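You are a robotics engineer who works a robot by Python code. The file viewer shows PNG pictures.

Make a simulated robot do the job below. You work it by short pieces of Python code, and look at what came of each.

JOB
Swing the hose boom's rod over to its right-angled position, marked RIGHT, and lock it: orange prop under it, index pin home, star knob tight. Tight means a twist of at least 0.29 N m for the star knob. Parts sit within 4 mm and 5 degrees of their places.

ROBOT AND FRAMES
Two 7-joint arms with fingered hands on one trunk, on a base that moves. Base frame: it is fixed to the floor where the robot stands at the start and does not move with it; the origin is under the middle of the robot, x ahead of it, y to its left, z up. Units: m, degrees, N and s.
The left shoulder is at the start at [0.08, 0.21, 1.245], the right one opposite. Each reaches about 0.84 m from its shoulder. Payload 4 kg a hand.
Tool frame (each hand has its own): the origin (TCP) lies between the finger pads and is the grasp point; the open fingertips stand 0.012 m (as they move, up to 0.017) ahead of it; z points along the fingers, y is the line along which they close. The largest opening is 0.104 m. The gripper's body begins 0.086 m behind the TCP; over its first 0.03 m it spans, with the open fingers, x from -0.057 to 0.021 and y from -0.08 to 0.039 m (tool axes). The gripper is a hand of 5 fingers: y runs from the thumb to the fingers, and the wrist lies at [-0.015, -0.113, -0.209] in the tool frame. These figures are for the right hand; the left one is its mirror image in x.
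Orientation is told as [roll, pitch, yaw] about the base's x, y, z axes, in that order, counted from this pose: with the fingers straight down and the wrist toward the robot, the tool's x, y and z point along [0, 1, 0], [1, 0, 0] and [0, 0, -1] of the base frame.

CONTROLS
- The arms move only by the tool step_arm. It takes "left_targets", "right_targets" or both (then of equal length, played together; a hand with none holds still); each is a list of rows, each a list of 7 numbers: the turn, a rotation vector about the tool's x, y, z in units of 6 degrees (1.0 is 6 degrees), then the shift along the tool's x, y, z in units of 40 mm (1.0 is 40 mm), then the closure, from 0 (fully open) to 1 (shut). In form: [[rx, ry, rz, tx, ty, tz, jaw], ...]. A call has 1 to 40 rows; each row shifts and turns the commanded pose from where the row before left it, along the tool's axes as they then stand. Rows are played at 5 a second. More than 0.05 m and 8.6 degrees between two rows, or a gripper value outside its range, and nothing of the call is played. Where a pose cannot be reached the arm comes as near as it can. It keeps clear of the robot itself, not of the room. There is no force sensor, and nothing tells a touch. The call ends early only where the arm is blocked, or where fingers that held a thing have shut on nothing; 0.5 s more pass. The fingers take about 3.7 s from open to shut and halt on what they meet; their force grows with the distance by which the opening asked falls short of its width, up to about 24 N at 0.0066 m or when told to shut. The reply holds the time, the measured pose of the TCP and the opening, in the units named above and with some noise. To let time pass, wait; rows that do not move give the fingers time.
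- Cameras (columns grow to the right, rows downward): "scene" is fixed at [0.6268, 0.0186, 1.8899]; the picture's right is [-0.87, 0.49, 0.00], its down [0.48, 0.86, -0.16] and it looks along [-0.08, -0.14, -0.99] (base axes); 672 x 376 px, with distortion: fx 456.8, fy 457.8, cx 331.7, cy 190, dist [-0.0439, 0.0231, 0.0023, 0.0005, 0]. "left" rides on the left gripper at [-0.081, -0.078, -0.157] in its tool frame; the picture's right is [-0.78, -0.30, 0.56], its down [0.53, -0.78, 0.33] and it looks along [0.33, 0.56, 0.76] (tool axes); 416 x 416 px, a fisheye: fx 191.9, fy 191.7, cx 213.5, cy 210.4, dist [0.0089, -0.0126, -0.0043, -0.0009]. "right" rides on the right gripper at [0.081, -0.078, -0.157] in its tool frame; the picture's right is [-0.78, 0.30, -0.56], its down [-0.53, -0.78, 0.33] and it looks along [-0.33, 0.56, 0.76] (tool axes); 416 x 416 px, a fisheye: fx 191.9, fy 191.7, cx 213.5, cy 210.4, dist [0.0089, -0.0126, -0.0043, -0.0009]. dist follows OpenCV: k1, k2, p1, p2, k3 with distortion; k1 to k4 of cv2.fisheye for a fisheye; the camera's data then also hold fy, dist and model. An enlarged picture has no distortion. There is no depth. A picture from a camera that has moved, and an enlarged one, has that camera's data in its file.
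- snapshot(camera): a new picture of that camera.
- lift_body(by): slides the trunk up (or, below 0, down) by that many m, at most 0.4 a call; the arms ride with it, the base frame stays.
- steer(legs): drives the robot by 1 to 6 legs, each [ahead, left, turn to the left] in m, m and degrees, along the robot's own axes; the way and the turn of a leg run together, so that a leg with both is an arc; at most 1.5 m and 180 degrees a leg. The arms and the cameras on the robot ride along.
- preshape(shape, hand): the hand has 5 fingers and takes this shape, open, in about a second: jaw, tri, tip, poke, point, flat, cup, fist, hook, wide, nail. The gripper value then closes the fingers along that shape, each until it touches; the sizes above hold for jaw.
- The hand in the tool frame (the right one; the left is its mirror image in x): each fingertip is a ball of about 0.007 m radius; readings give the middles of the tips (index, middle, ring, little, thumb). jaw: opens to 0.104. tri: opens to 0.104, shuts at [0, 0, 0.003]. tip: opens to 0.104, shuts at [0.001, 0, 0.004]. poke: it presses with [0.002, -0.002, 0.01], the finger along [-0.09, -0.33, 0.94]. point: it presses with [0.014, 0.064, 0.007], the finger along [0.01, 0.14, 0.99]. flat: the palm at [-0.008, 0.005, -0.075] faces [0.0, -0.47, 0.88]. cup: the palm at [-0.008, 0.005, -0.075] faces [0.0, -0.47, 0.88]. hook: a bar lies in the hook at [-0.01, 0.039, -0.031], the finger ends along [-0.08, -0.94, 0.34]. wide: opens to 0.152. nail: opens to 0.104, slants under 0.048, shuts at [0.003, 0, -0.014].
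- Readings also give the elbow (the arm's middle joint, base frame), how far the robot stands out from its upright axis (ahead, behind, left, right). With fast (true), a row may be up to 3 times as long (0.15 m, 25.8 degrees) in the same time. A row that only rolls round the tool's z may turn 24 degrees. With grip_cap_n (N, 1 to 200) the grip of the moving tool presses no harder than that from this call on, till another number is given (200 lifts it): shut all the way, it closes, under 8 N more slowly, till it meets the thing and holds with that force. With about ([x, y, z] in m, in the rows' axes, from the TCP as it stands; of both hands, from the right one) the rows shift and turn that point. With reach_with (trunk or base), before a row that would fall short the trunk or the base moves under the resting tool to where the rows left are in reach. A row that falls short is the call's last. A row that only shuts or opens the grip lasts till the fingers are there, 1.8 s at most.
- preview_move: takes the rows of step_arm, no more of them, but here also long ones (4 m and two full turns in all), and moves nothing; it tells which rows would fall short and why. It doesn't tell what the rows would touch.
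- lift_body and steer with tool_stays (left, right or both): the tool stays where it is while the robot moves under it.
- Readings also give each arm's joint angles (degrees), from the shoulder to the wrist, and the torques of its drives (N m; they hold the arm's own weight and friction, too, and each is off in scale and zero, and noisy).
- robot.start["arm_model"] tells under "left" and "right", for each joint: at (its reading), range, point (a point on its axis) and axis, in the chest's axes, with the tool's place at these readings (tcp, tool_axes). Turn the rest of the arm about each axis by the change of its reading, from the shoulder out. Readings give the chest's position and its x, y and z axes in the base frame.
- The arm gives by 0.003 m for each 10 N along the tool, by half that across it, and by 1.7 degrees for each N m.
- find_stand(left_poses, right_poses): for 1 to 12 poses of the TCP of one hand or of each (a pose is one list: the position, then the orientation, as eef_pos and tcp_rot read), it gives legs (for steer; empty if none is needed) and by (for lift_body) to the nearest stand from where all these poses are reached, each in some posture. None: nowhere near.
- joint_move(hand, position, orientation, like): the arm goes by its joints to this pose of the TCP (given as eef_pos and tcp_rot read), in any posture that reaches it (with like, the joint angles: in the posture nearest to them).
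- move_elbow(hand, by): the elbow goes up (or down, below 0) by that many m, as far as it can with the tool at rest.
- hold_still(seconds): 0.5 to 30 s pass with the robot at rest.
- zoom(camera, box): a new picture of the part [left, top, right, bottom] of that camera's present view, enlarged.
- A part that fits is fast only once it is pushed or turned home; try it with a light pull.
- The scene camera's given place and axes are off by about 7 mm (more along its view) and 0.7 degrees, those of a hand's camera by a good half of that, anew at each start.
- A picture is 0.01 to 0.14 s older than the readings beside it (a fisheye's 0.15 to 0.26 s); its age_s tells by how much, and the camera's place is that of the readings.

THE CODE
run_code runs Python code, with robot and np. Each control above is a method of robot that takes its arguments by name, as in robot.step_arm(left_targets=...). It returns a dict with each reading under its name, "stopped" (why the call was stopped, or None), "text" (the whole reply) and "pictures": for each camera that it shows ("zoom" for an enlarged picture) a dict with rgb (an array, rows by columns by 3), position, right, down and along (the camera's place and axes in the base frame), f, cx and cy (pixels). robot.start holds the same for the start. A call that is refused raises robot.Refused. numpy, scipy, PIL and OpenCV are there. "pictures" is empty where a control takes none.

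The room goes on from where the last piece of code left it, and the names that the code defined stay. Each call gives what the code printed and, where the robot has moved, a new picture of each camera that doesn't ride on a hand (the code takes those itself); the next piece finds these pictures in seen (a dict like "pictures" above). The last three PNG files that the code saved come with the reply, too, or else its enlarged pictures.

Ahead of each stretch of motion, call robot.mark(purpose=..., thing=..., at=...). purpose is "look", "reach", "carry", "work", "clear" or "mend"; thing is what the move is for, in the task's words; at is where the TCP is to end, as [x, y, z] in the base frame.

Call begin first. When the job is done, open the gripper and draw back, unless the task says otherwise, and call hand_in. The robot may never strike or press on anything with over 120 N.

Request:
begin()

```text
The code runs in /workdir/runs/start0.
t: 0.0
left_eef_pos: [0.3492, 0.0946, 1.2293]
left_tcp_rot: [0.1, 0.1, 0.0]
left_width: 0.1038
left_shape: jaw
left_fingertips: [[-0.0063, 0.0588, 0.0031], [0.0118, 0.0585, 0.0044], [0.028, 0.0604, -0.0006], [0.0429, 0.057, -0.0196], [-0.0004, -0.0592, 0.0027]]
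left_joint angles: [-73.5, 88.7, 31.0, 119.7, -91.7, -115.3, -40.5]
left_joint torques: [-0.76, 8.82, -3.17, -2.5, 0.52, 0.64, 0.06]
left_elbow: [0.1547, -0.0821, 1.2205]
right_eef_pos: [0.487, -0.2995, 1.1584]
right_tcp_rot: [0.1, 0.1, 0.1]
right_width: 0.1039
right_shape: jaw
right_fingertips: [[0.0062, 0.0577, 0.0035], [-0.0109, 0.0587, 0.0042], [-0.0283, 0.0588, -0.0005], [-0.0433, 0.0571, -0.0191], [-0.0002, -0.0586, 0.0017]]
right_joint angles: [45.8, 66.1, -31.2, 105.0, 46.9, -115.4, 18.0]
right_joint torques: [-0.55, 13.1, 3.09, 2.04, -0.25, 0.82, -0.03]
right_elbow: [0.2593, -0.4085, 1.109]
trunk travel left (down, up): [-0.62, 0.22]
robot x, y, heading: [-0.0054, -0.0017, -0.1]
stands out: [0.564, 0.27, 0.288, 0.483]
chest position: [0.002, -0.0016, 1.245]
chest axes: [[1.0, 0.0, -0.0022], [0.0, 1.0, 0.0014], [0.0022, -0.0014, 1.0]]
at 0 s; pictures: scene
```

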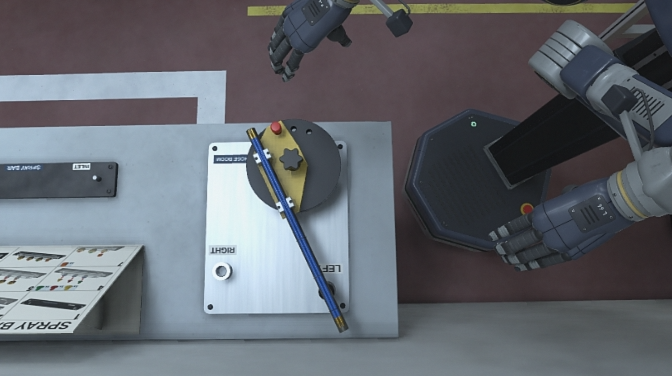

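```python
import json
print({k:v for k,v in robot.start.items() if k not in('pictures','text')})
p=robot.start['pictures']['scene']
print({k:v for k,v in p.items() if k!='rgb'})
z1=robot.zoom(camera='scene',box=[180,100,400,350])
z2=robot.zoom(camera='scene',box=[230,110,350,230])
z3=robot.zoom(camera='scene',box=[0,150,200,350])
print(z1['text'])
```

```text
{'stopped': None, 't': 0.0, 'left_eef_pos': [0.3492, 0.0946, 1.2293], 'left_tcp_rot': [0.1, 0.1, 0.0], 'left_width': 0.1038, 'left_shape': 'jaw', 'left_fingertips': [[-0.0063, 0.0588, 0.0031], [0.0118, 0.0585, 0.0044], [0.028, 0.0604, -0.0006], [0.0429, 0.057, -0.0196], [-0.0004, -0.0592, 0.0027]], 'left_joint angles': [-73.5, 88.7, 31.0, 119.7, -91.7, -115.3, -40.5], 'left_joint torques': [-0.76, 8.82, -3.17, -2.5, 0.52, 0.64, 0.06], 'left_elbow': [0.1547, -0.0821, 1.2205], 'right_eef_pos': [0.487, -0.2995, 1.1584], 'right_tcp_rot': [0.1, 0.1, 0.1], 'right_width': 0.1039, 'right_shape': 'jaw', 'right_fingertips': [[0.0062, 0.0577, 0.0035], [-0.0109, 0.0587, 0.0042], [-0.0283, 0.0588, -0.0005], [-0.0433, 0.0571, -0.0191], [-0.0002, -0.0586, 0.0017]], 'right_joint angles': [45.8, 66.1, -31.2, 105.0, 46.9, -115.4, 18.0], 'right_joint torques': [-0.55, 13.1, 3.09, 2.04, -0.25, 0.82, -0.03], 'right_elbow': [0.2593, -0.4085, 1.109], 'trunk travel left (down, up)': [-0.62, 0.22], 'robot x, y, heading': [-0.0054, -0.0017, -0.1], 'stands out': [0.564, 0.27, 0.288, 0.483], 'chest position': [0.002, -0.0016, 1.245], 'chest axes': [[1.0, 0.0, -0.0022], [0.0, 1.0, 0.0014], [0.0022, -0.0014, 1.0]], 'arm_model': {'left': {'at': [-73.45, 88.74, 31.02, 119.71, -91.67, -115.28, -40.48], 'range': [[-107.0, 107.0], [-66.0, 124.0], [-147.0, 147.0], [2.0, 147.0], [-164.0, 164.0], [-115.0, 115.0], [-172.0, 172.0]], 'point': [[0.0772, 0.2119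, 0.07], [0.0773, 0.2118, 0.0], [0.103, 0.1255, -0.0018], [0.1528, -0.0783, -0.0232], [0.1709, -0.0065, 0.0411], [0.2302, 0.1134, 0.1951], [0.2724, 0.1133, 0.1393]], 'axis': [[-0.0022, 0.0014, 1.0], [-0.9586, -0.2848, -0.0017], [-0.2848, 0.9584, 0.02], [-0.8194, -0.2542, 0.5138], [-0.2909, -0.5879, -0.7548], [0.5176, -0.7602, 0.3926], [-0.6034, 0.001, 0.7974]], 'slides': [False, False, False, False, False, False, False], 'tcp': [0.3441, 0.0982, -0.0139], 'tool_axes': [[0.0001, 1.0, -0.0012], [1.0, -0.0001, 0.002], [0.002, -0.0012, -1.0]]}, 'right': {'at': [45.83, 66.07, -31.24, 105.04, 46.93, -115.38, 18.04], 'range': [[-107.0, 107.0], [-66.0, 124.0], [-147.0, 147.0], [2.0, 147.0], [-164.0, 164.0], [-115.0, 115.0], [-172.0, 172.0]], 'point': [[0.0772, -0.2081, 0.0706], [0.0773, -0.2082, 0.0006], [0.1347, -0.2673, -0.0357], [0.2564, -0.4073, -0.1361], [0.2818, -0.3684, -0.0497], [0.3686, -0.3112, 0.1258], [0.4109, -0.3113, 0.07]], 'axis': [[0.0022, -0.0014, -1.0], [-0.7172, -0.6968, -0.0005], [0.6378, -0.6562, -0.4032], [-0.4677, -0.746, 0.4741], [0.4255, 0.2802, 0.8605], [0.2465, -0.9508, 0.1877], [0.6043, -0.0006, -0.7967]], 'slides': [False, False, False, False, False, False, False], 'tcp': [0.4827, -0.2964, -0.0831], 'tool_axes': [[0.0002, 1.0, -0.0006], [1.0, -0.0002, 0.0032], [0.0032, -0.0006, -1.0]]}}}
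{'position': array([0.6268, 0.0186, 1.8899]), 'right': array([-0.8725,  0.4887,  0.    ]), 'down': array([ 0.4821,  0.8606, -0.164 ]), 'along': array([-0.0801, -0.1431, -0.9865]), 'f': 456.8, 'cx': 331.7, 'cy': 190.0, 'fy': 457.8, 'dist': array([-0.0439,  0.0231,  0.0023,  0.0005,  0.    ]), 'model': 'radial', 'age_s': 0.043}
1.50 times; it has an f, cx and cy of its own
at 0 s; pictures: 002_zoom.png, 003_zoom.png, 004_zoom.png
```

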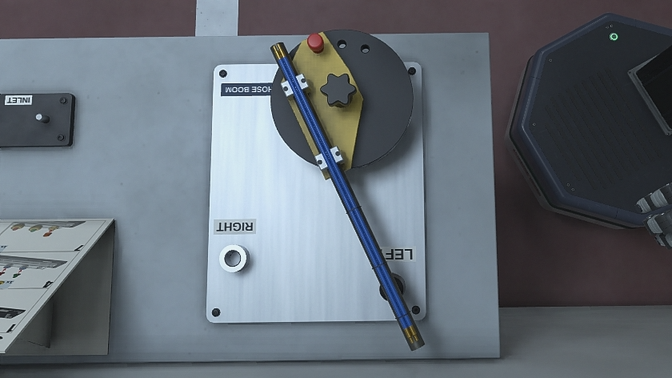

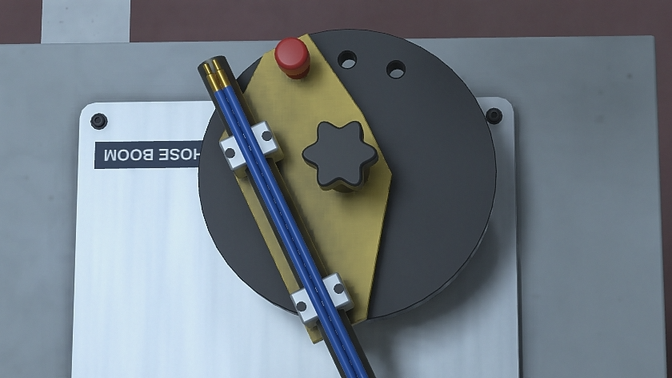

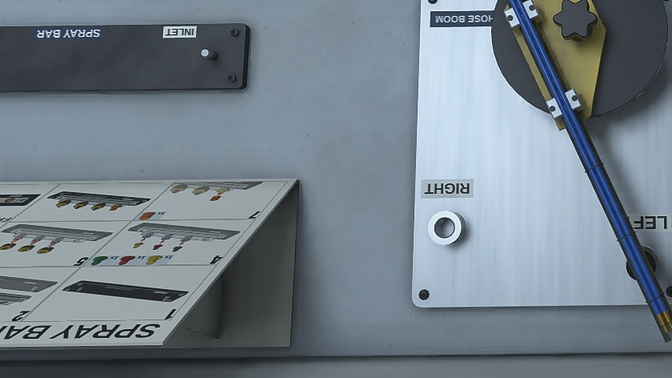

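```python
from PIL import Image
def sv(name,pic,scale=1):
    im=Image.fromarray(np.asarray(pic['rgb']).astype(np.uint8))
    if scale!=1: im=im.resize((int(im.width*scale),int(im.height*scale)),Image.LANCZOS)
    im.save(name)
z4=robot.zoom(camera='scene',box=[295,255,365,340])
z5=robot.zoom(camera='scene',box=[250,110,320,180])
sv('a.png',z4['pictures']['zoom']); sv('b.png',z5['pictures']['zoom'])
l=robot.snapshot(camera='left'); r=robot.snapshot(camera='right')
Image.fromarray(np.hstack([l['pictures']['left']['rgb'],r['pictures']['right']['rgb']])).resize((1664,832),Image.LANCZOS).save('c.png')
```

```text
at 0 s; pictures: a.png, b.png, c.png
```

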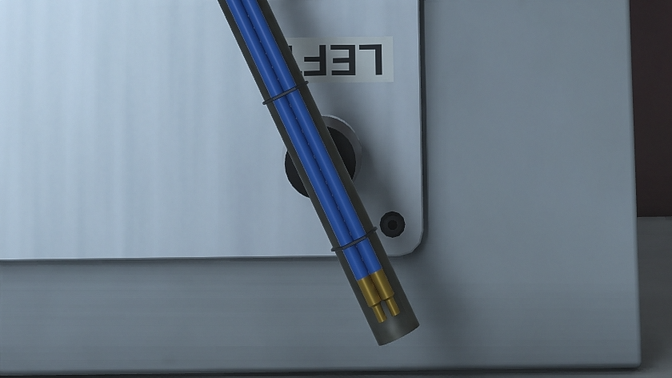

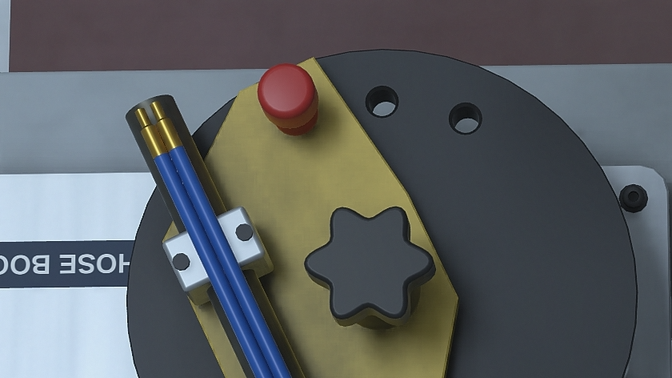

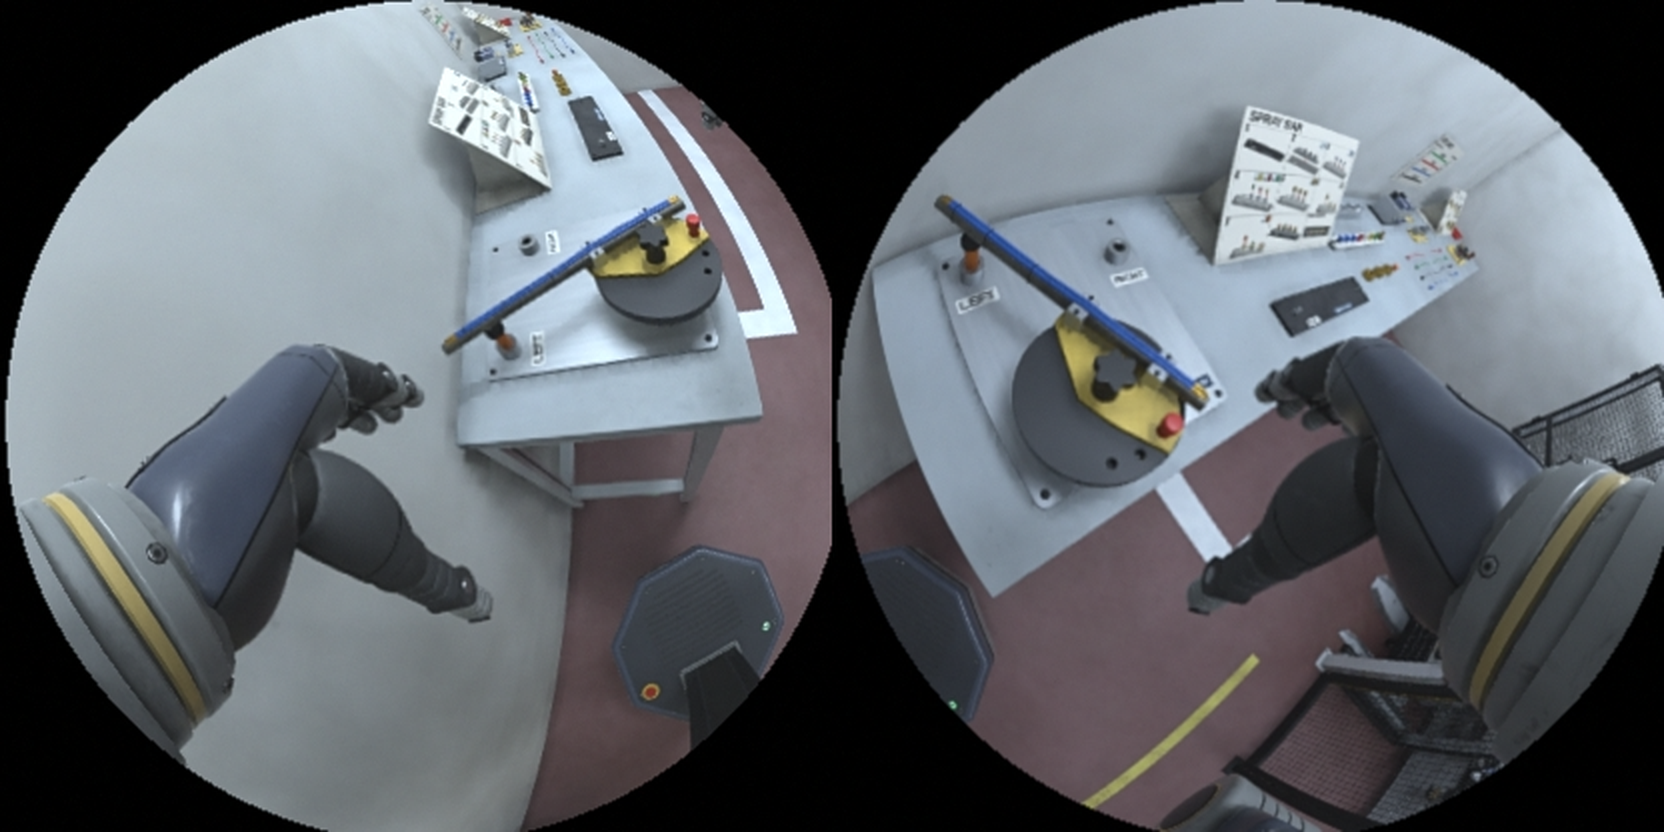

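```python
zl1=robot.zoom(camera='left',box=[215,140,285,200])
zl2=robot.zoom(camera='left',box=[290,85,370,170])
zr1=robot.zoom(camera='right',box=[40,90,110,160])
zr2=robot.zoom(camera='right',box=[90,145,200,250])
print(zl1['text'],zr1['text'])
def st(name,pics):
    Image.fromarray(np.hstack([p['pictures']['zoom']['rgb'] for p in pics])).resize((832*len(pics),832),Image.LANCZOS).save(name)
st('a.png',[zl1,zr1]);st('b.png',[zl2,zr2])
print({k:v for k,v in zl1['pictures']['zoom'].items() if k!='rgb'},zl1['pictures']['zoom']['rgb'].shape)
```

```text
5.39 times; it has an f, cx and cy of its own 1.17 times; it has an f, cx and cy of its own
{'position': array([0.2727, 0.012 , 1.3852]), 'right': array([-0.2979, -0.7749, -0.5575]), 'down': array([-0.7773,  0.536 , -0.3296]), 'along': array([ 0.5542,  0.3351, -0.7619]), 'f': 1034.6, 'cx': -8.5, 'cy': 444.9, 'age_s': 0.258} (416, 416, 3)
at 0 s; pictures: a.png, b.png
```

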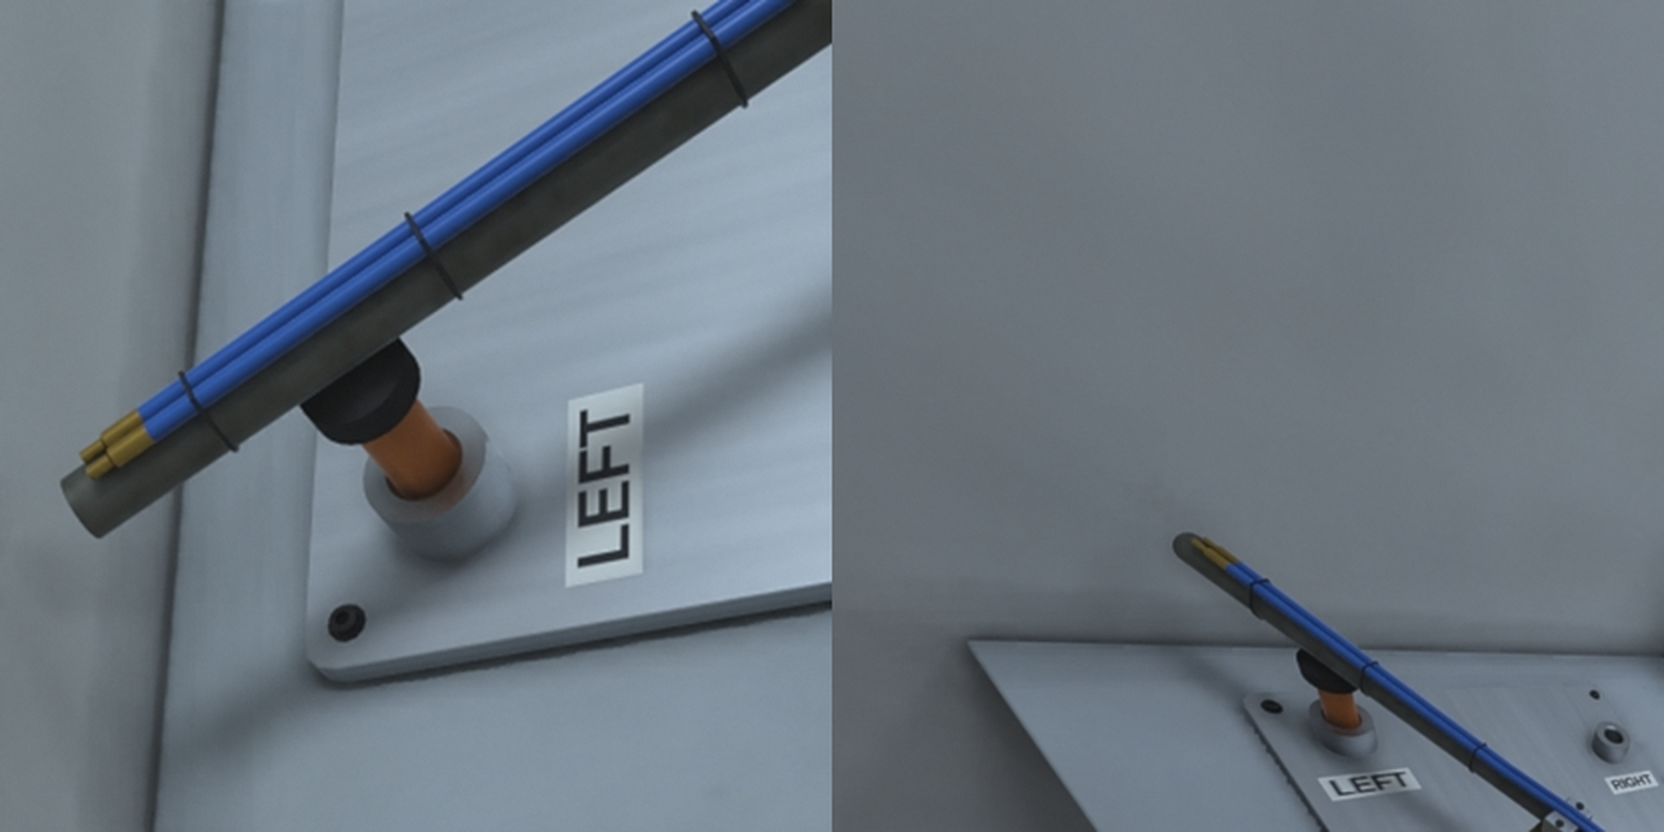

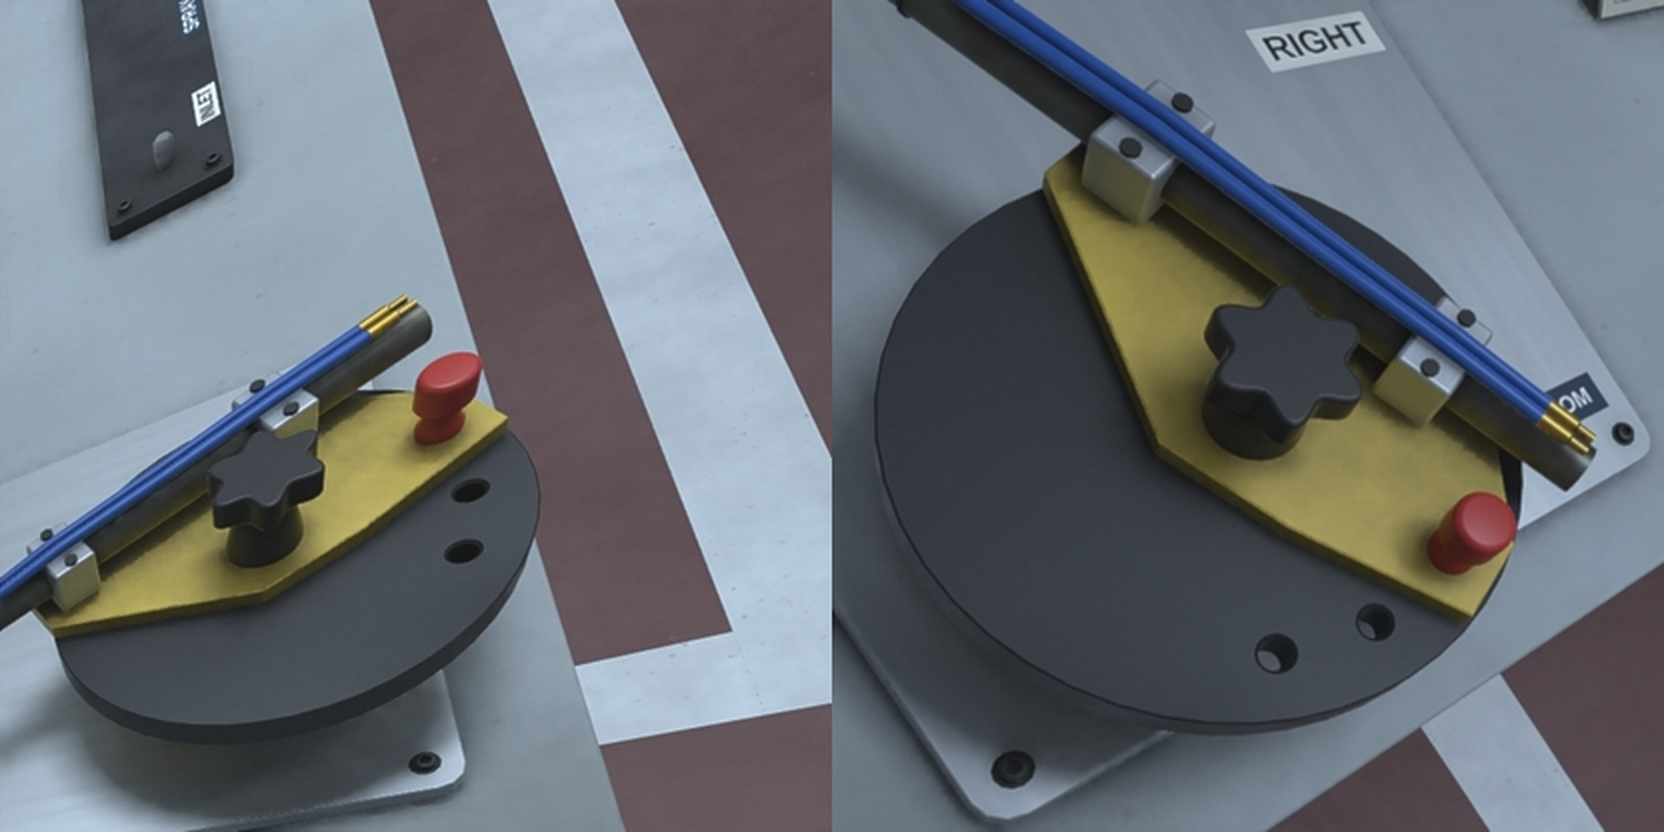

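```python
import cv2
from scipy.spatial.transform import Rotation as Rot
from PIL import ImageDraw
def Z(r): return r['pictures']['zoom']
def camR(p): return np.array([p['right'],p['down'],p['along']]).T
def ray(p,u,v):
    K=np.array([[p['f'],0,p['cx']],[0,p.get('fy',p['f']),p['cy']],[0,0,1.]])
    pt=np.array([[[u,v]]],float)
    m=p.get('model')
    if m is None: x=[(u-p['cx'])/p['f'],(v-p['cy'])/p.get('fy',p['f'])]
    elif m=='radial': x=cv2.undistortPoints(pt,K,np.array(p['dist']))[0,0]
    else: x=cv2.fisheye.undistortPoints(pt,K,np.array(p['dist']))[0,0]
    d=camR(p)@np.array([x[0],x[1],1.]); return np.array(p['position']),d/np.linalg.norm(d)
def proj(p,X):
    X=np.atleast_2d(X); c=(X-p['position'])@camR(p)
    K=np.array([[p['f'],0,p['cx']],[0,p.get('fy',p['f']),p['cy']],[0,0,1.]])
    m=p.get('model')
    if m is None: return (c/c[:,2:3]@K.T)[:,:2]
    if m=='radial': return cv2.projectPoints(c,np.zeros(3),np.zeros(3),K,np.array(p['dist']))[0][:,0]
    return cv2.fisheye.projectPoints(c[None],np.zeros(3),np.zeros(3),K,np.array(p['dist']))[0][0]
def tri(obs):
    A=np.zeros((3,3));b=np.zeros(3);rs=[ray(*o) for o in obs]
    for o,d in rs:
        M=np.eye(3)-np.outer(d,d);A+=M;b+=M@o
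    X=np.linalg.solve(A,b)
    return X,[round(1000*np.linalg.norm(np.cross(X-o,d)),1) for o,d in rs]
def atz(p,u,v,z):
    o,d=ray(p,u,v); return o+d*(z-o[2])/d[2]
np.set_printoptions(precision=4,suppress=True,linewidth=160)
L2,R2,L1,R1=Z(zl2),Z(zr2),Z(zl1),Z(zr1)
print('knob',tri([(Z(z5),369,264),(L2,266/2,470/2),(R2,(1290-832)/2,352/2)]))
print('pin',tri([(Z(z5),287,90),(L2,449/2,372/2),(R2,(1484-832)/2,520/2)]))
print('holeM',tri([(Z(z5),381.5,101),(L2,470/2,490/2),(R2,(1375-832)/2,622/2)]))
print('holeR',tri([(Z(z5),465,118.5),(L2,463/2,551/2),(R2,(1276-832)/2,653/2)]))
print('screw FL',tri([(Z(z5),633,197),(L2,426/2,760/2),(R2,(1013-832)/2,768/2)]))
print('screw BL',tri([(Z(z4),392,224),(L1,344/2,620/2),(R1,(1271-832)/2,705/2)]))
zr3=robot.zoom(camera='right',box=[120,105,165,150])
zl3=robot.zoom(camera='left',box=[240,100,285,145])
zr4=robot.zoom(camera='right',box=[58,112,82,146])
z6=robot.zoom(camera='scene',box=[190,240,260,320])
st('a.png',[zl3,zr3]);st('b.png',[zr4]);sv('c.png',Z(z6))
```

```text
knob (array([ 0.5928, -0.2045,  1.0046]), [np.float64(2.1), np.float64(4.8), np.float64(3.4)])
pin (array([ 0.5877, -0.2801,  0.9912]), [np.float64(2.6), np.float64(3.8), np.float64(4.5)])
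holeM (array([ 0.5559, -0.2711,  0.9526]), [np.float64(2.2), np.float64(3.5), np.float64(3.9)])
holeR (array([ 0.5308, -0.2491,  0.9534]), [np.float64(1.5), np.float64(3.5), np.float64(3.5)])
screw FL (array([ 0.4802, -0.2041,  0.892 ]), [np.float64(0.8), np.float64(3.6), np.float64(2.9)])
screw BL (array([0.6469, 0.0983, 0.8803]), [np.float64(4.7), np.float64(5.8), np.float64(1.3)])
at 0 s; pictures: a.png, b.png, c.png
```

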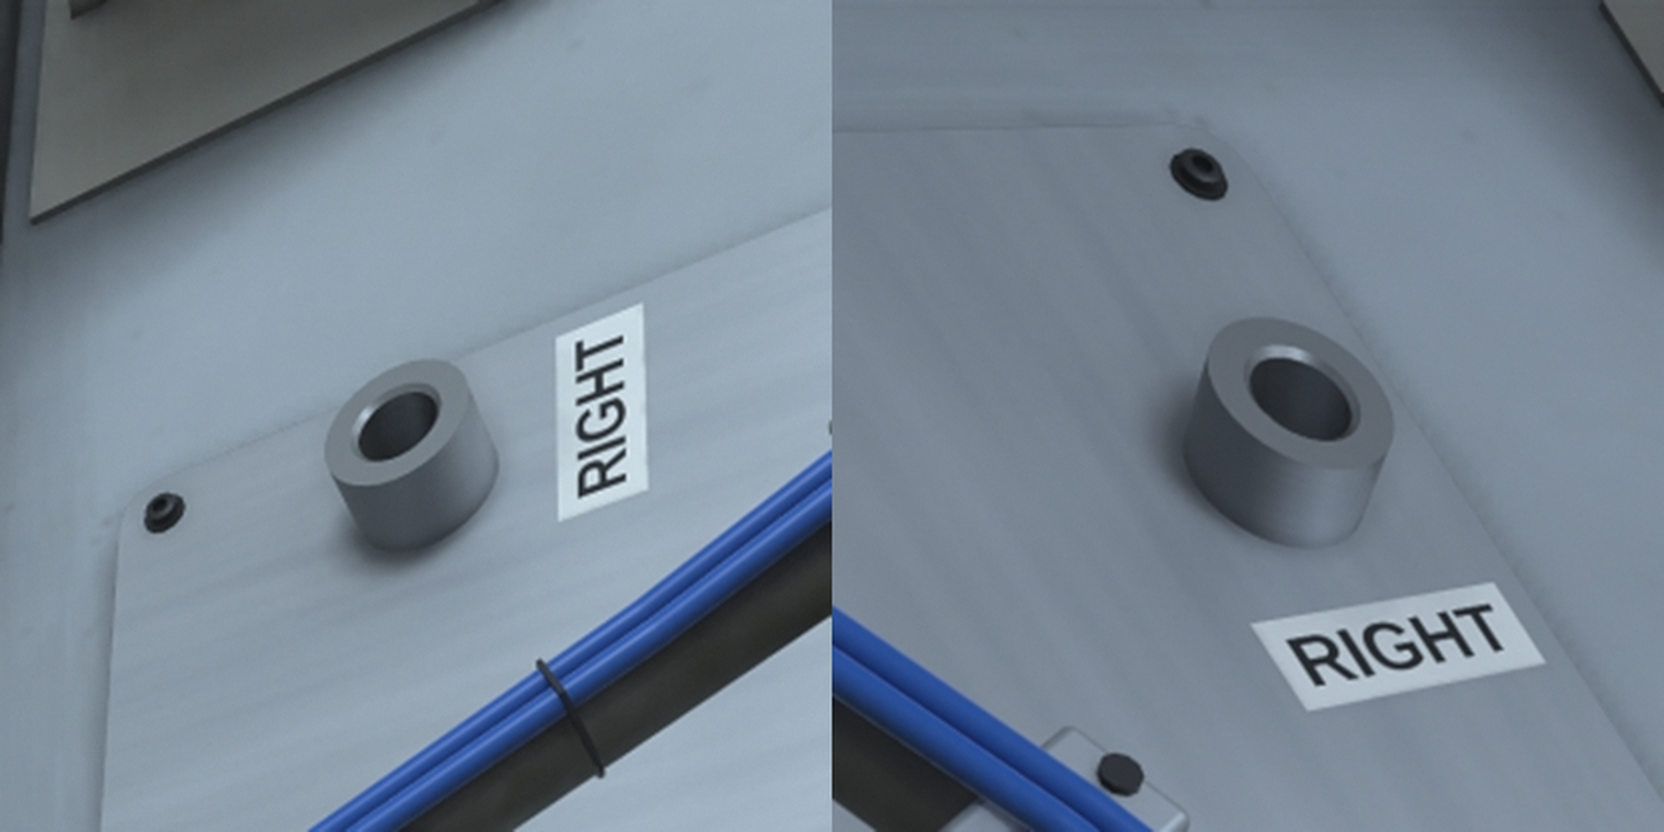

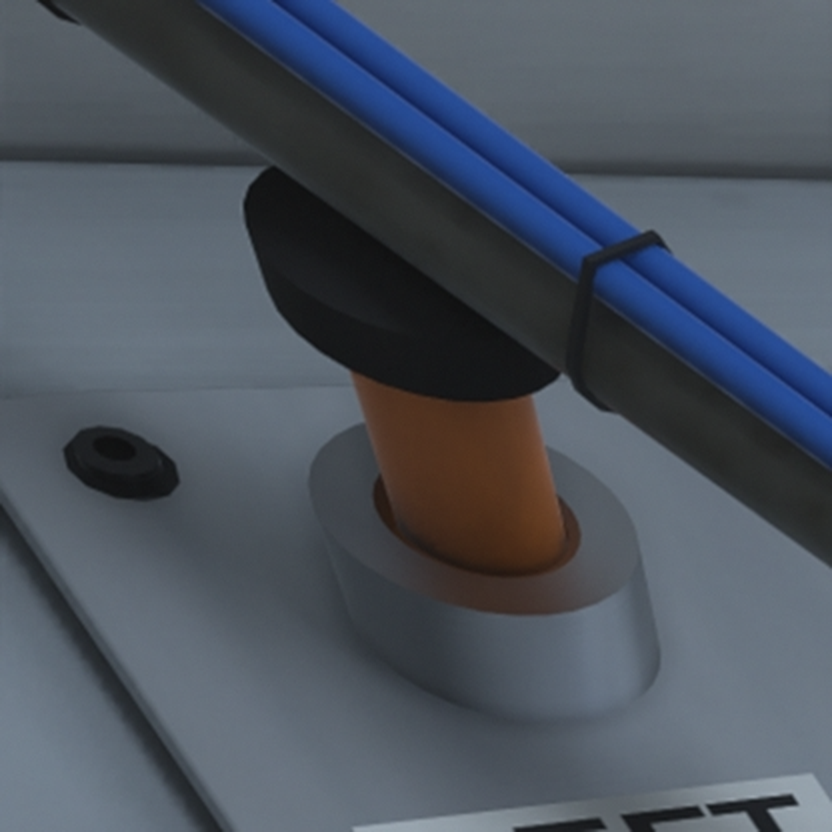

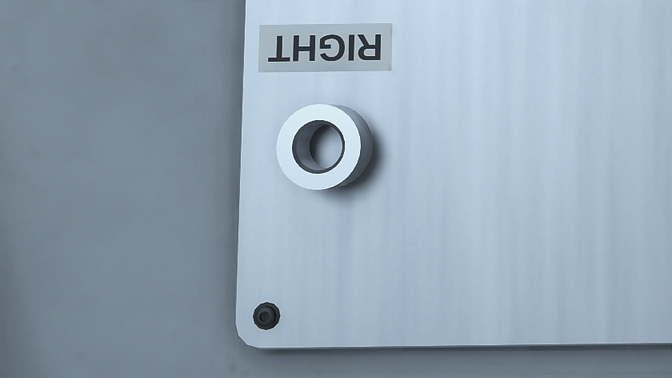

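```python
from scipy.optimize import least_squares
L3,R3,R4,S6,S4,S5,S2,S1,S3=Z(zl3),Z(zr3),Z(zr4),Z(z6),Z(z4),Z(z5),Z(z2),Z(z1),Z(z3)
OBS=[]  # (cam, pose id, pic, name, u, v)
def add(cam,pid,pic,d,sc=1,off=0,offv=0):
    for n,(u,v) in d.items(): OBS.append((cam,pid,pic,n,(u-off+0.5)/sc-0.5,(v-offv+0.5)/sc-0.5))
add('scene','s',S5,dict(knob=(369,263),pin0=(287,90),holeM=(381.5,101),holeR=(465,118.5),sFL=(633,197),c1=(244,232),c2=(181,261.5)))
add('scene','s',S4,dict(sBL=(392,224),Lb=(393,36.5),La=(394,82)))
add('scene','s',S6,dict(sBR=(264,316),sockR=(318,147),Ra=(392,70.5),Rb=(391.5,23.5),Rc=(260,25),Rd=(258.5,72)))
add('scene','s',S2,dict(sFR=(98,121),c3=(339,289),c4=(301.5,306.5)))
add('left','l0',L2,dict(knob=(266,468),pin0=(449,372),holeM=(470,490),holeR=(463,551),sFL=(426,760),c1=(292,408),c2=(258,385),c3=(70,559),c4=(47,534)),2)
add('left','l0',L1,dict(sBL=(344,619),Lb=(642,573),La=(565,587)),2)
add('left','l0',L3,dict(sBR=(163,509),sockR=(397,422),Ra=(559,521),Rb=(649,489),Rc=(643,303),Rd=(556,338)),2)
add('right','r0',R2,dict(knob=(1290,352),pin0=(1484,520),holeM=(1375,622),holeR=(1276,653),sFL=(1013,767),c1=(1430,367),c2=(1467,317),c3=(1130,147),c4=(1183,102),sFR=(1626,432)),2,832)
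add('right','r0',R3,dict(sBR=(1202,168),sockR=(1301,392),Ra=(1251,624),Rb=(1309,711),Rc=(1546,662),Rd=(1494,582)),2,832)
add('right','r0',R4,dict(sBL=(116,447)),2)
SAMEZ=[['sFL','sFR','sBL','sBR'],['La','Lb','Ra','Rb','Rc','Rd'],['holeM','holeR'],['c1','c2','c3','c4']]
CAL={c:np.zeros(6) for c in('scene','left','right')}; PD={}
def corr(p,cam,pid=None,d=None,e=None):
    d=CAL[cam] if d is None else d
    if e is None: e=PD.get(pid,np.zeros(6))
    d=d+e
    R=camR(p); q=dict(p); q['position']=np.array(p['position'])+R@d[3:]
    R2_=R@Rot.from_rotvec(d[:3]).as_matrix(); q['right'],q['down'],q['along']=R2_.T; return q
PT={}; FIX={}
def ba(verbose=True):
    names=sorted({o[3] for o in OBS}); pids=sorted({o[1] for o in OBS if o[0]!='scene'})
    names=[n for n in names if len({o[1] for o in OBS if o[3]==n})>1 or n in FIX]
    for n in names:
        if n not in PT: PT[n]=FIX[n][0] if n in FIX else tri([(o[2],o[4],o[5]) for o in OBS if o[3]==n])[0]
    cams=['scene','left','right']
    x0=np.concatenate([CAL[c] for c in cams]+[PD.get(p,np.zeros(6)) for p in pids]+[PT[n] for n in names])
    def unp(x):
        return ({c:x[6*i:6*i+6] for i,c in enumerate(cams)},{p:x[18+6*i:24+6*i] for i,p in enumerate(pids)},{n:x[18+6*len(pids)+3*i:21+6*len(pids)+3*i] for i,n in enumerate(names)})
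    ob=[o for o in OBS if o[3] in names]
    groups={}
    for o in ob: groups.setdefault(id(o[2]),[]).append(o)
    ob=[o for g in groups.values() for o in g]
    def f(x):
        C,D,P=unp(x); r=[]
        for g in groups.values():
            cam,pid,pic=g[0][:3]
            q=corr(pic,cam,d=C[cam],e=D.get(pid,np.zeros(6)))
            r+=list((proj(q,np.array([P[o[3]] for o in g]))-np.array([o[4:6] for o in g])).ravel()/0.8)
        r+=list(C['scene'][:3]/np.radians(0.6))+list(C['scene'][3:]/[.006,.006,.01])
        for c in('left','right'): r+=list(C[c][:3]/np.radians(0.35))+list(C[c][3:]/[.0035,.0035,.005])
        for p in pids: r+=list(D[p][:3]/np.radians(0.07))+list(D[p][3:]/.0005)
        for s in SAMEZ:
            s=[n for n in s if n in P]
            if len(s)>1:
                zz=np.array([P[n][2] for n in s]); r+=list((zz-zz.mean())/.0002)
        for n,(X,s) in FIX.items():
            if n in P: r+=list((P[n]-X)/s)
        return np.array(r)
    s=least_squares(f,x0,x_scale=0.001,loss='soft_l1',f_scale=2)
    C,D,P=unp(s.x); CAL.update(C);PD.update(D);PT.update(P)
    cov=np.linalg.inv(s.jac.T@s.jac); sd=unp(np.sqrt(np.diag(cov)))
    if verbose:
        for c in cams: print(c,np.degrees(C[c][:3]),C[c][3:]*1000)
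        for n in names: print(n,P[n],'sd',(sd[2][n]*1000).round(1))
        rr=s.fun[:2*len(ob)].reshape(-1,2)*0.8
        print('rms',np.sqrt((rr**2).mean()),[(o[1],o[3],e.round(1)) for o,e in zip(ob,rr) if np.abs(e).max()>1.6])
ba()
```

```text
scene [-0.3155 -0.2908 -0.1921] [-2.413  -2.0913 15.3874]
left [-0.0284 -0.0513 -0.1303] [-5.6164  1.2365  3.5131]
right [0.3106 0.4255 0.04  ] [ 2.6643  3.0413 -0.2774]
La [0.6196 0.0418 0.8735] sd [5.4 3.8 8.5]
Lb [0.6092 0.0225 0.8735] sd [5.2 3.7 8.5]
Ra [ 0.8031 -0.1052  0.8735] sd [7.9 3.6 8.5]
Rb [ 0.7931 -0.1245  0.8735] sd [7.8 3.6 8.5]
Rc [ 0.8471 -0.1533  0.8735] sd [8.6 3.8 8.5]
Rd [ 0.8574 -0.1342  0.8735] sd [8.8 3.8 8.5]
c1 [ 0.6362 -0.2428  0.9799] sd [5.4 4.  6.8]
c2 [ 0.6621 -0.2442  0.98  ] sd [5.7 4.  6.8]
c3 [ 0.6425 -0.1331  0.9799] sd [5.4 3.3 6.8]
c4 [ 0.6684 -0.1348  0.9799] sd [5.7 3.3 6.8]
holeM [ 0.5647 -0.2744  0.9406] sd [4.6 4.3 7.4]
holeR [ 0.5393 -0.2522  0.9406] sd [4.3 4.1 7.4]
knob [ 0.6014 -0.2056  0.9968] sd [4.9 3.6 6.6]
pin0 [ 0.5965 -0.2828  0.982 ] sd [4.9 4.3 6.8]
sBL [0.6533 0.1001 0.8757] sd [5.9 4.4 8.5]
sBR [ 0.9034 -0.0346  0.8756] sd [9.5 3.8 8.5]
sFL [ 0.4881 -0.2068  0.8757] sd [3.9 3.7 8.5]
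sFR [ 0.7382 -0.3414  0.8757] sd [7.1 5.5 8.5]
sockR [ 0.843  -0.0879  0.898 ] sd [8.5 3.6 8.1]
rms 0.2975292351113787 []
at 0 s; pictures: none, as the robot has not moved
```

```python
def zoom_at(cam,X,half,pid=None):
    base=robot.snapshot(camera=cam)['pictures'][cam] if cam!='scene' else robot.start['pictures']['scene']
    u,v=proj(corr(base,cam),np.array(X))[0]
    H,W=base['rgb'].shape[:2]
    b=[max(0,u-half),max(0,v-half),min(W,u+half),min(H,v+half)]
    return Z(robot.zoom(camera=cam,box=[int(round(x)) for x in b]))
def circ(c,r,n=72):
    a=np.linspace(0,2*np.pi,n+1); return np.array(c)+r*np.c_[np.cos(a),np.sin(a),0*a]
def draw(p,cam,pid,curves=(),sc=2,gain=1.0,gamma=1.0):
    a=(np.clip((np.asarray(p['rgb'])/255.)**gamma*gain,0,1)*255).astype(np.uint8)
    im=Image.fromarray(a); im=im.resize((int(im.width*sc),int(im.height*sc)),Image.LANCZOS); d=ImageDraw.Draw(im)
    q=corr(p,cam,pid)
    for c in curves:
        uv=(proj(q,np.array(c))+0.5)*sc-0.5
        for u,v in uv: d.ellipse([u-1,v-1,u+1,v+1],fill=(0,255,0))
    return im
def cat(name,ims,vert=False):
    if vert:
        W=max(i.width for i in ims);H=sum(i.height for i in ims);o=Image.new('RGB',(W,H));y=0
        for i in ims:o.paste(i,(0,y));y+=i.height
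    else:
        W=sum(i.width for i in ims);H=max(i.height for i in ims);o=Image.new('RGB',(W,H));x=0
        for i in ims:o.paste(i,(x,0));x+=i.width
    o.save(name)
ez=np.array([0,0,1.])
SC=corr(robot.start['pictures']['scene'],'scene')
for uv in[(391.5,122),(398.5,336)]: print('bench',atz(SC,*uv,0.865))
for uv in[(404,190),(418,135),(430,236)]: print('base',atz(SC,*uv,0.25))
k=PT['knob'];q=corr(S5,'scene')
for uv in[(305,265),(337,208),(401,207),(435,262),(403,320),(339,321)]:
    d=atz(q,*uv,k[2]-0.002)-k;print('lobe',np.hypot(*d[:2]),np.degrees(np.arctan2(d[1],d[0])))
for uv in[(369,217),(410,238),(329,241)]:
    d=atz(q,*uv,k[2]-0.002)-k;print('valley',np.hypot(*d[:2]),np.degrees(np.arctan2(d[1],d[0])))
p0=PT['pin0']
Pl=zoom_at('left',p0-0.015*ez,13);Pr=zoom_at('right',p0-0.015*ez,25)
cv=[circ(p0-0.002*ez,.0105,24),circ(p0-0.016*ez,.0105,24),circ(p0-0.033*ez,.009,24)]
cat('a.png',[draw(Pl,'left','l0',cv),draw(Pr,'right','r0',cv)])
Kl=zoom_at('left',k-0.02*ez,18);Kr=zoom_at('right',k-0.02*ez,25)
cv=[circ(k-0.002*ez,.023,36),circ(k-0.014*ez,.023,36),circ(k-0.048*ez,.014,24)]
cat('b.png',[draw(Kl,'left','l0',cv,gamma=.7),draw(Kr,'right','r0',cv,gamma=.7)])
d=PT['sockR']-k; sl=k+Rot.from_euler('z',50,degrees=True).apply(d)
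cv=[circ(sl,.018,36),circ(sl+ez*.055,.018,36),circ(sl+ez*.045,.018,36),circ(sl,.0095,24)]
cat('c.png',[draw(L1,'left','l0',cv,gamma=.7),draw(R4,'right','r0',cv,gamma=.7)])
print(sl)
print(robot.find_stand(left_poses=[[0.666,0.055,0.95,0,0,-20],[0.843,-0.088,0.95,0,0,-40],[0.843,-0.088,1.08,0,0,-40],[0.79,-0.125,0.97,0,0,-53]],right_poses=[[0.6,-0.205,0.99,0,0,-50],[0.6,-0.205,0.99,0,0,80],[0.597,-0.283,0.975,0,0,30],[0.54,-0.25,0.975,0,0,-20]]))
```

```text
bench [ 0.3552 -0.2021  0.865 ]
bench [0.58  0.214 0.865]
base [ 0.2787 -0.0919  0.25  ]
base [ 0.1296 -0.2432  0.25  ]
base [0.2815 0.0951 0.25  ]
lobe 0.0236826449141751 -27.842442135329453
lobe 0.024327351827349682 -88.71838736447077
lobe 0.024165984057418478 -146.9222868540824
lobe 0.024050514578642563 152.39459596260872
lobe 0.024563726609663154 91.71256898940155
lobe 0.024054841731799118 34.15616613234296
valley 0.01759052003165191 -117.61383026141543
valley 0.01762866792035739 -175.8742116873261
valley 0.01727285686264805 -58.645513522211374
[0.6665 0.0551 0.898 ]
{'stopped': None, 'text': 'legs: [[0.15, 0.075, 0.0], [0.0, 0.0, -30.0]]\nby: 0.0', 'legs': [[0.15, 0.075, 0.0], [0.0, 0.0, -30.0]], 'by': 0.0, 'pictures': {}}
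at 0 s; pictures: scene, a.png, b.png, c.png
```

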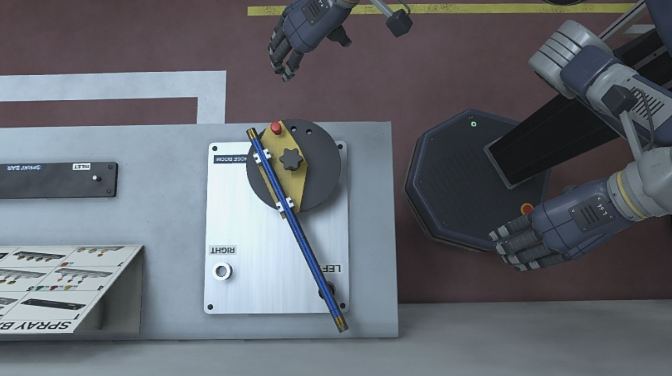

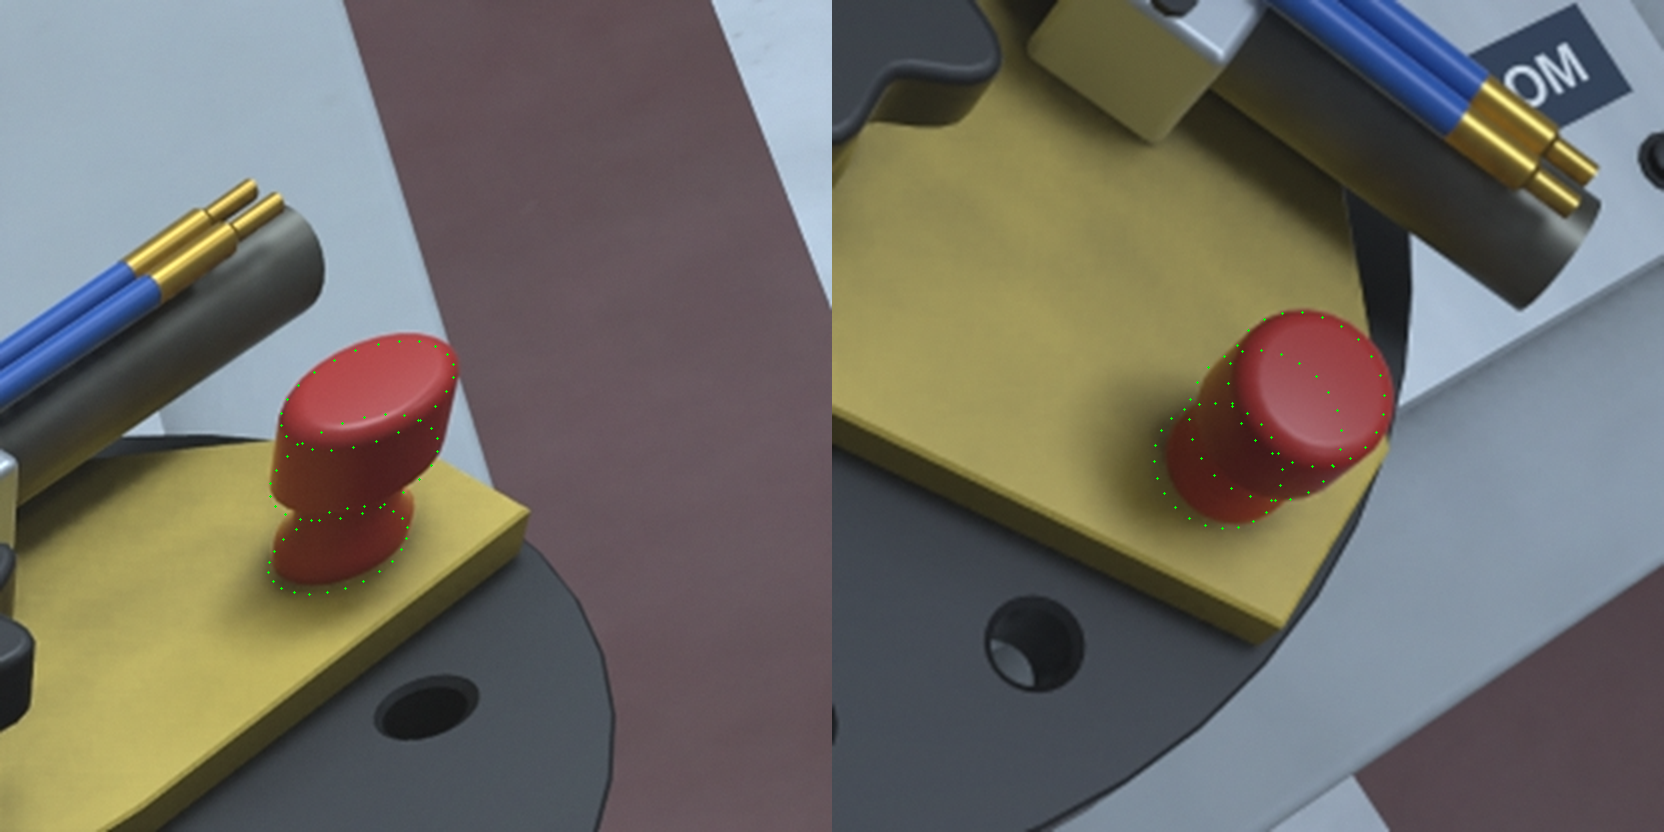

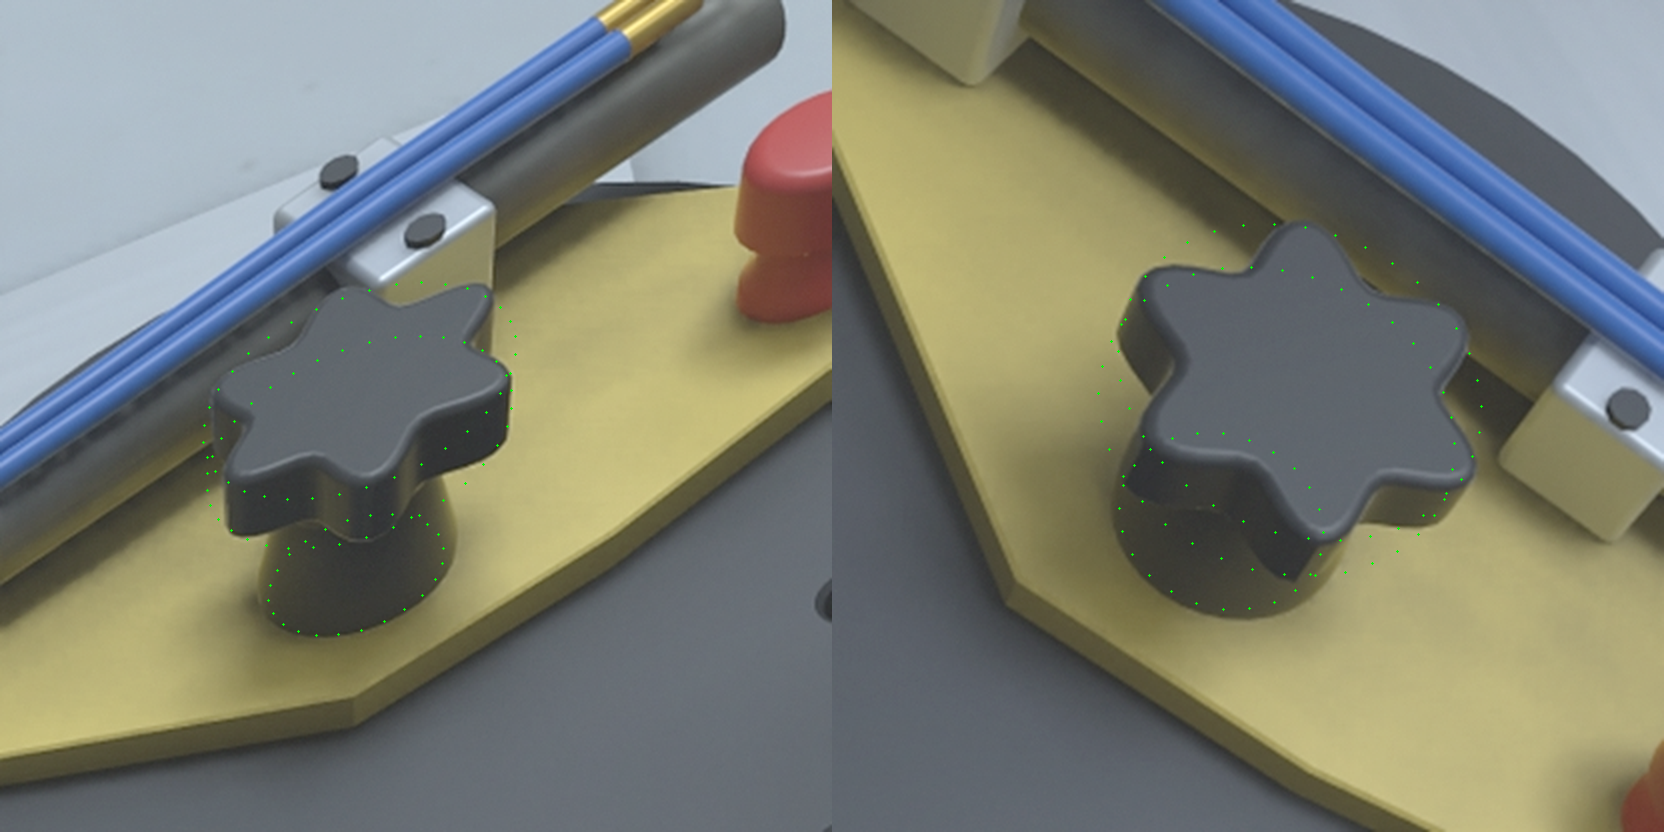

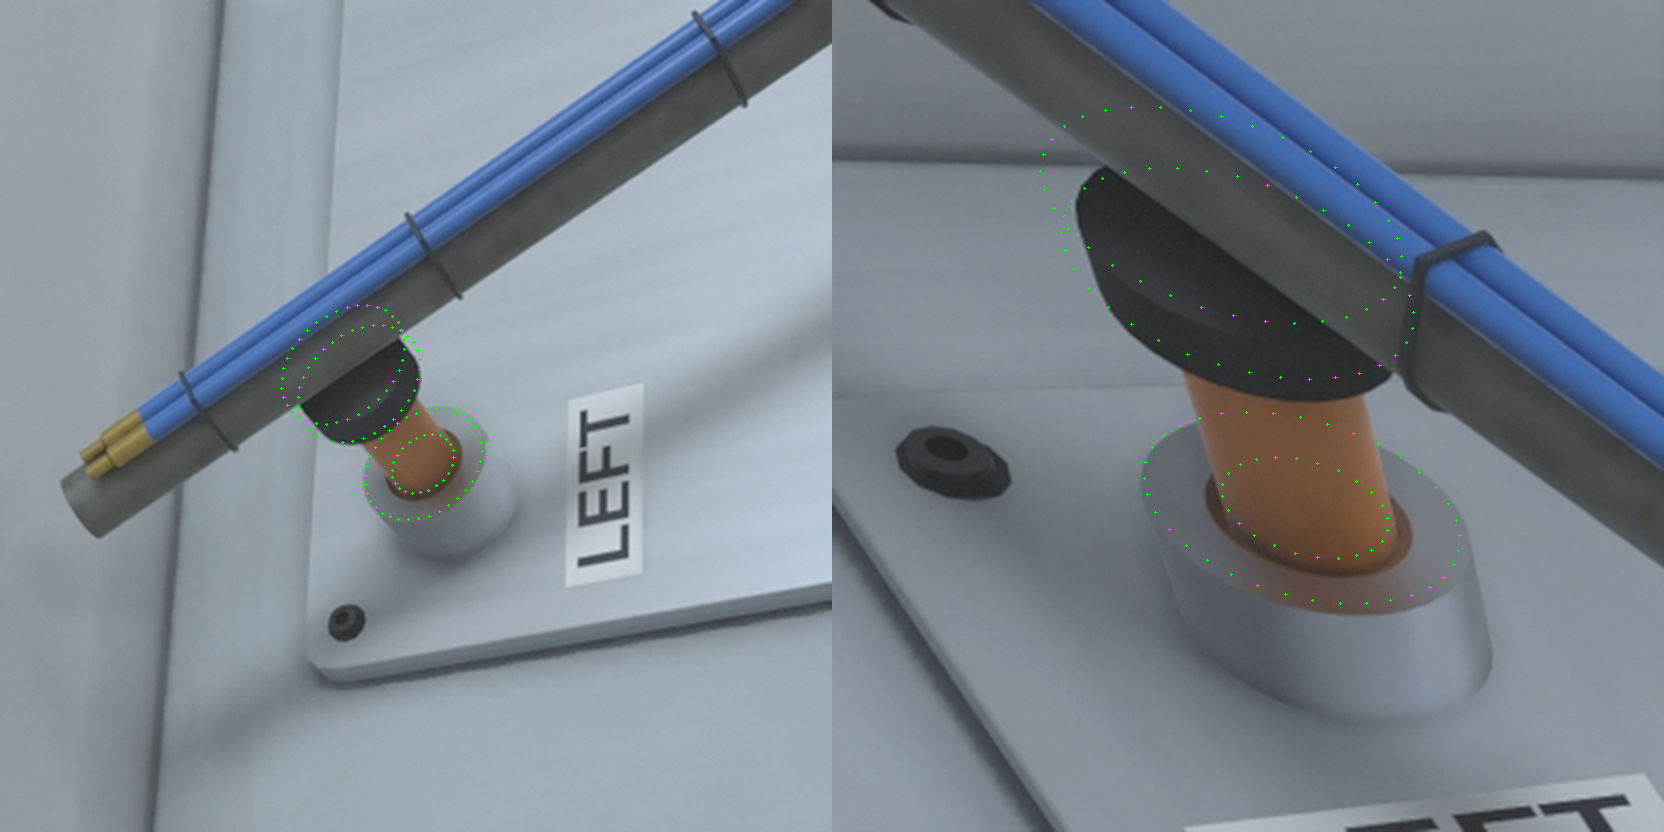

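```python
U=np.array([0.88,-0.475,0]);U/=np.linalg.norm(U);V=np.cross(ez,U)
uvz=lambda X:np.array([np.dot(X,U),np.dot(X,V),X[2]])
lp=corr(l['pictures']['left'],'left');rp=corr(r['pictures']['right'],'right')
for n,X in dict(wall=atz(SC,500,301,0),leg1=atz(lp,688/2,503/2,0),leg2=atz(lp,578/2,505/2,0),fence=atz(rp,(1320-832)/2,672/2,0),fence2=atz(rp,(1220-832)/2,765/2,0),f3=atz(rp,(1385-832)/2,585/2,0),f4=atz(rp,(1515-832)/2,432/2,0)).items(): print(n,X,uvz(X))
import inspect
print([m for m in dir(robot) if not m.startswith('_')])
pv=robot.preview_move(left_targets=[[0,0,0,0,3,2,0]])
print(pv)
```

```text
wall [0.1151 0.468  0.    ] [-0.121   0.4665  0.    ]
leg1 [ 0.3901 -0.1562  0.    ] [0.4175 0.0479 0.    ]
leg2 [0.5927 0.1917 0.    ] [0.4305 0.4502 0.    ]
fence [ 0.4346 -1.5147  0.    ] [ 1.1019 -1.1265  0.    ]
fence2 [-0.0714 -1.1619 -0.    ] [ 0.489  -1.0563 -0.    ]
f3 [ 0.9668 -1.8319  0.    ] [ 1.721  -1.1528  0.    ]
f4 [ 3.4979 -4.1081  0.    ] [ 5.0294 -1.9536  0.    ]
['Refused', 'start']
{'stopped': None, 'text': 'every row is in reach\nleft fingertips at the last pose, as now bent (base frame): [[0.526, 0.09, 1.147], [0.527, 0.107, 1.146], [0.528, 0.124, 1.15], [0.525, 0.139, 1.169], [0.409, 0.096, 1.148]]', 'every row is in reach': '', 'left fingertips at the last pose, as now bent (base frame)': [[0.526, 0.09, 1.147], [0.527, 0.107, 1.146], [0.528, 0.124, 1.15], [0.525, 0.139, 1.169], [0.409, 0.096, 1.148]], 'pictures': {}}
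at 0 s; pictures: scene
```

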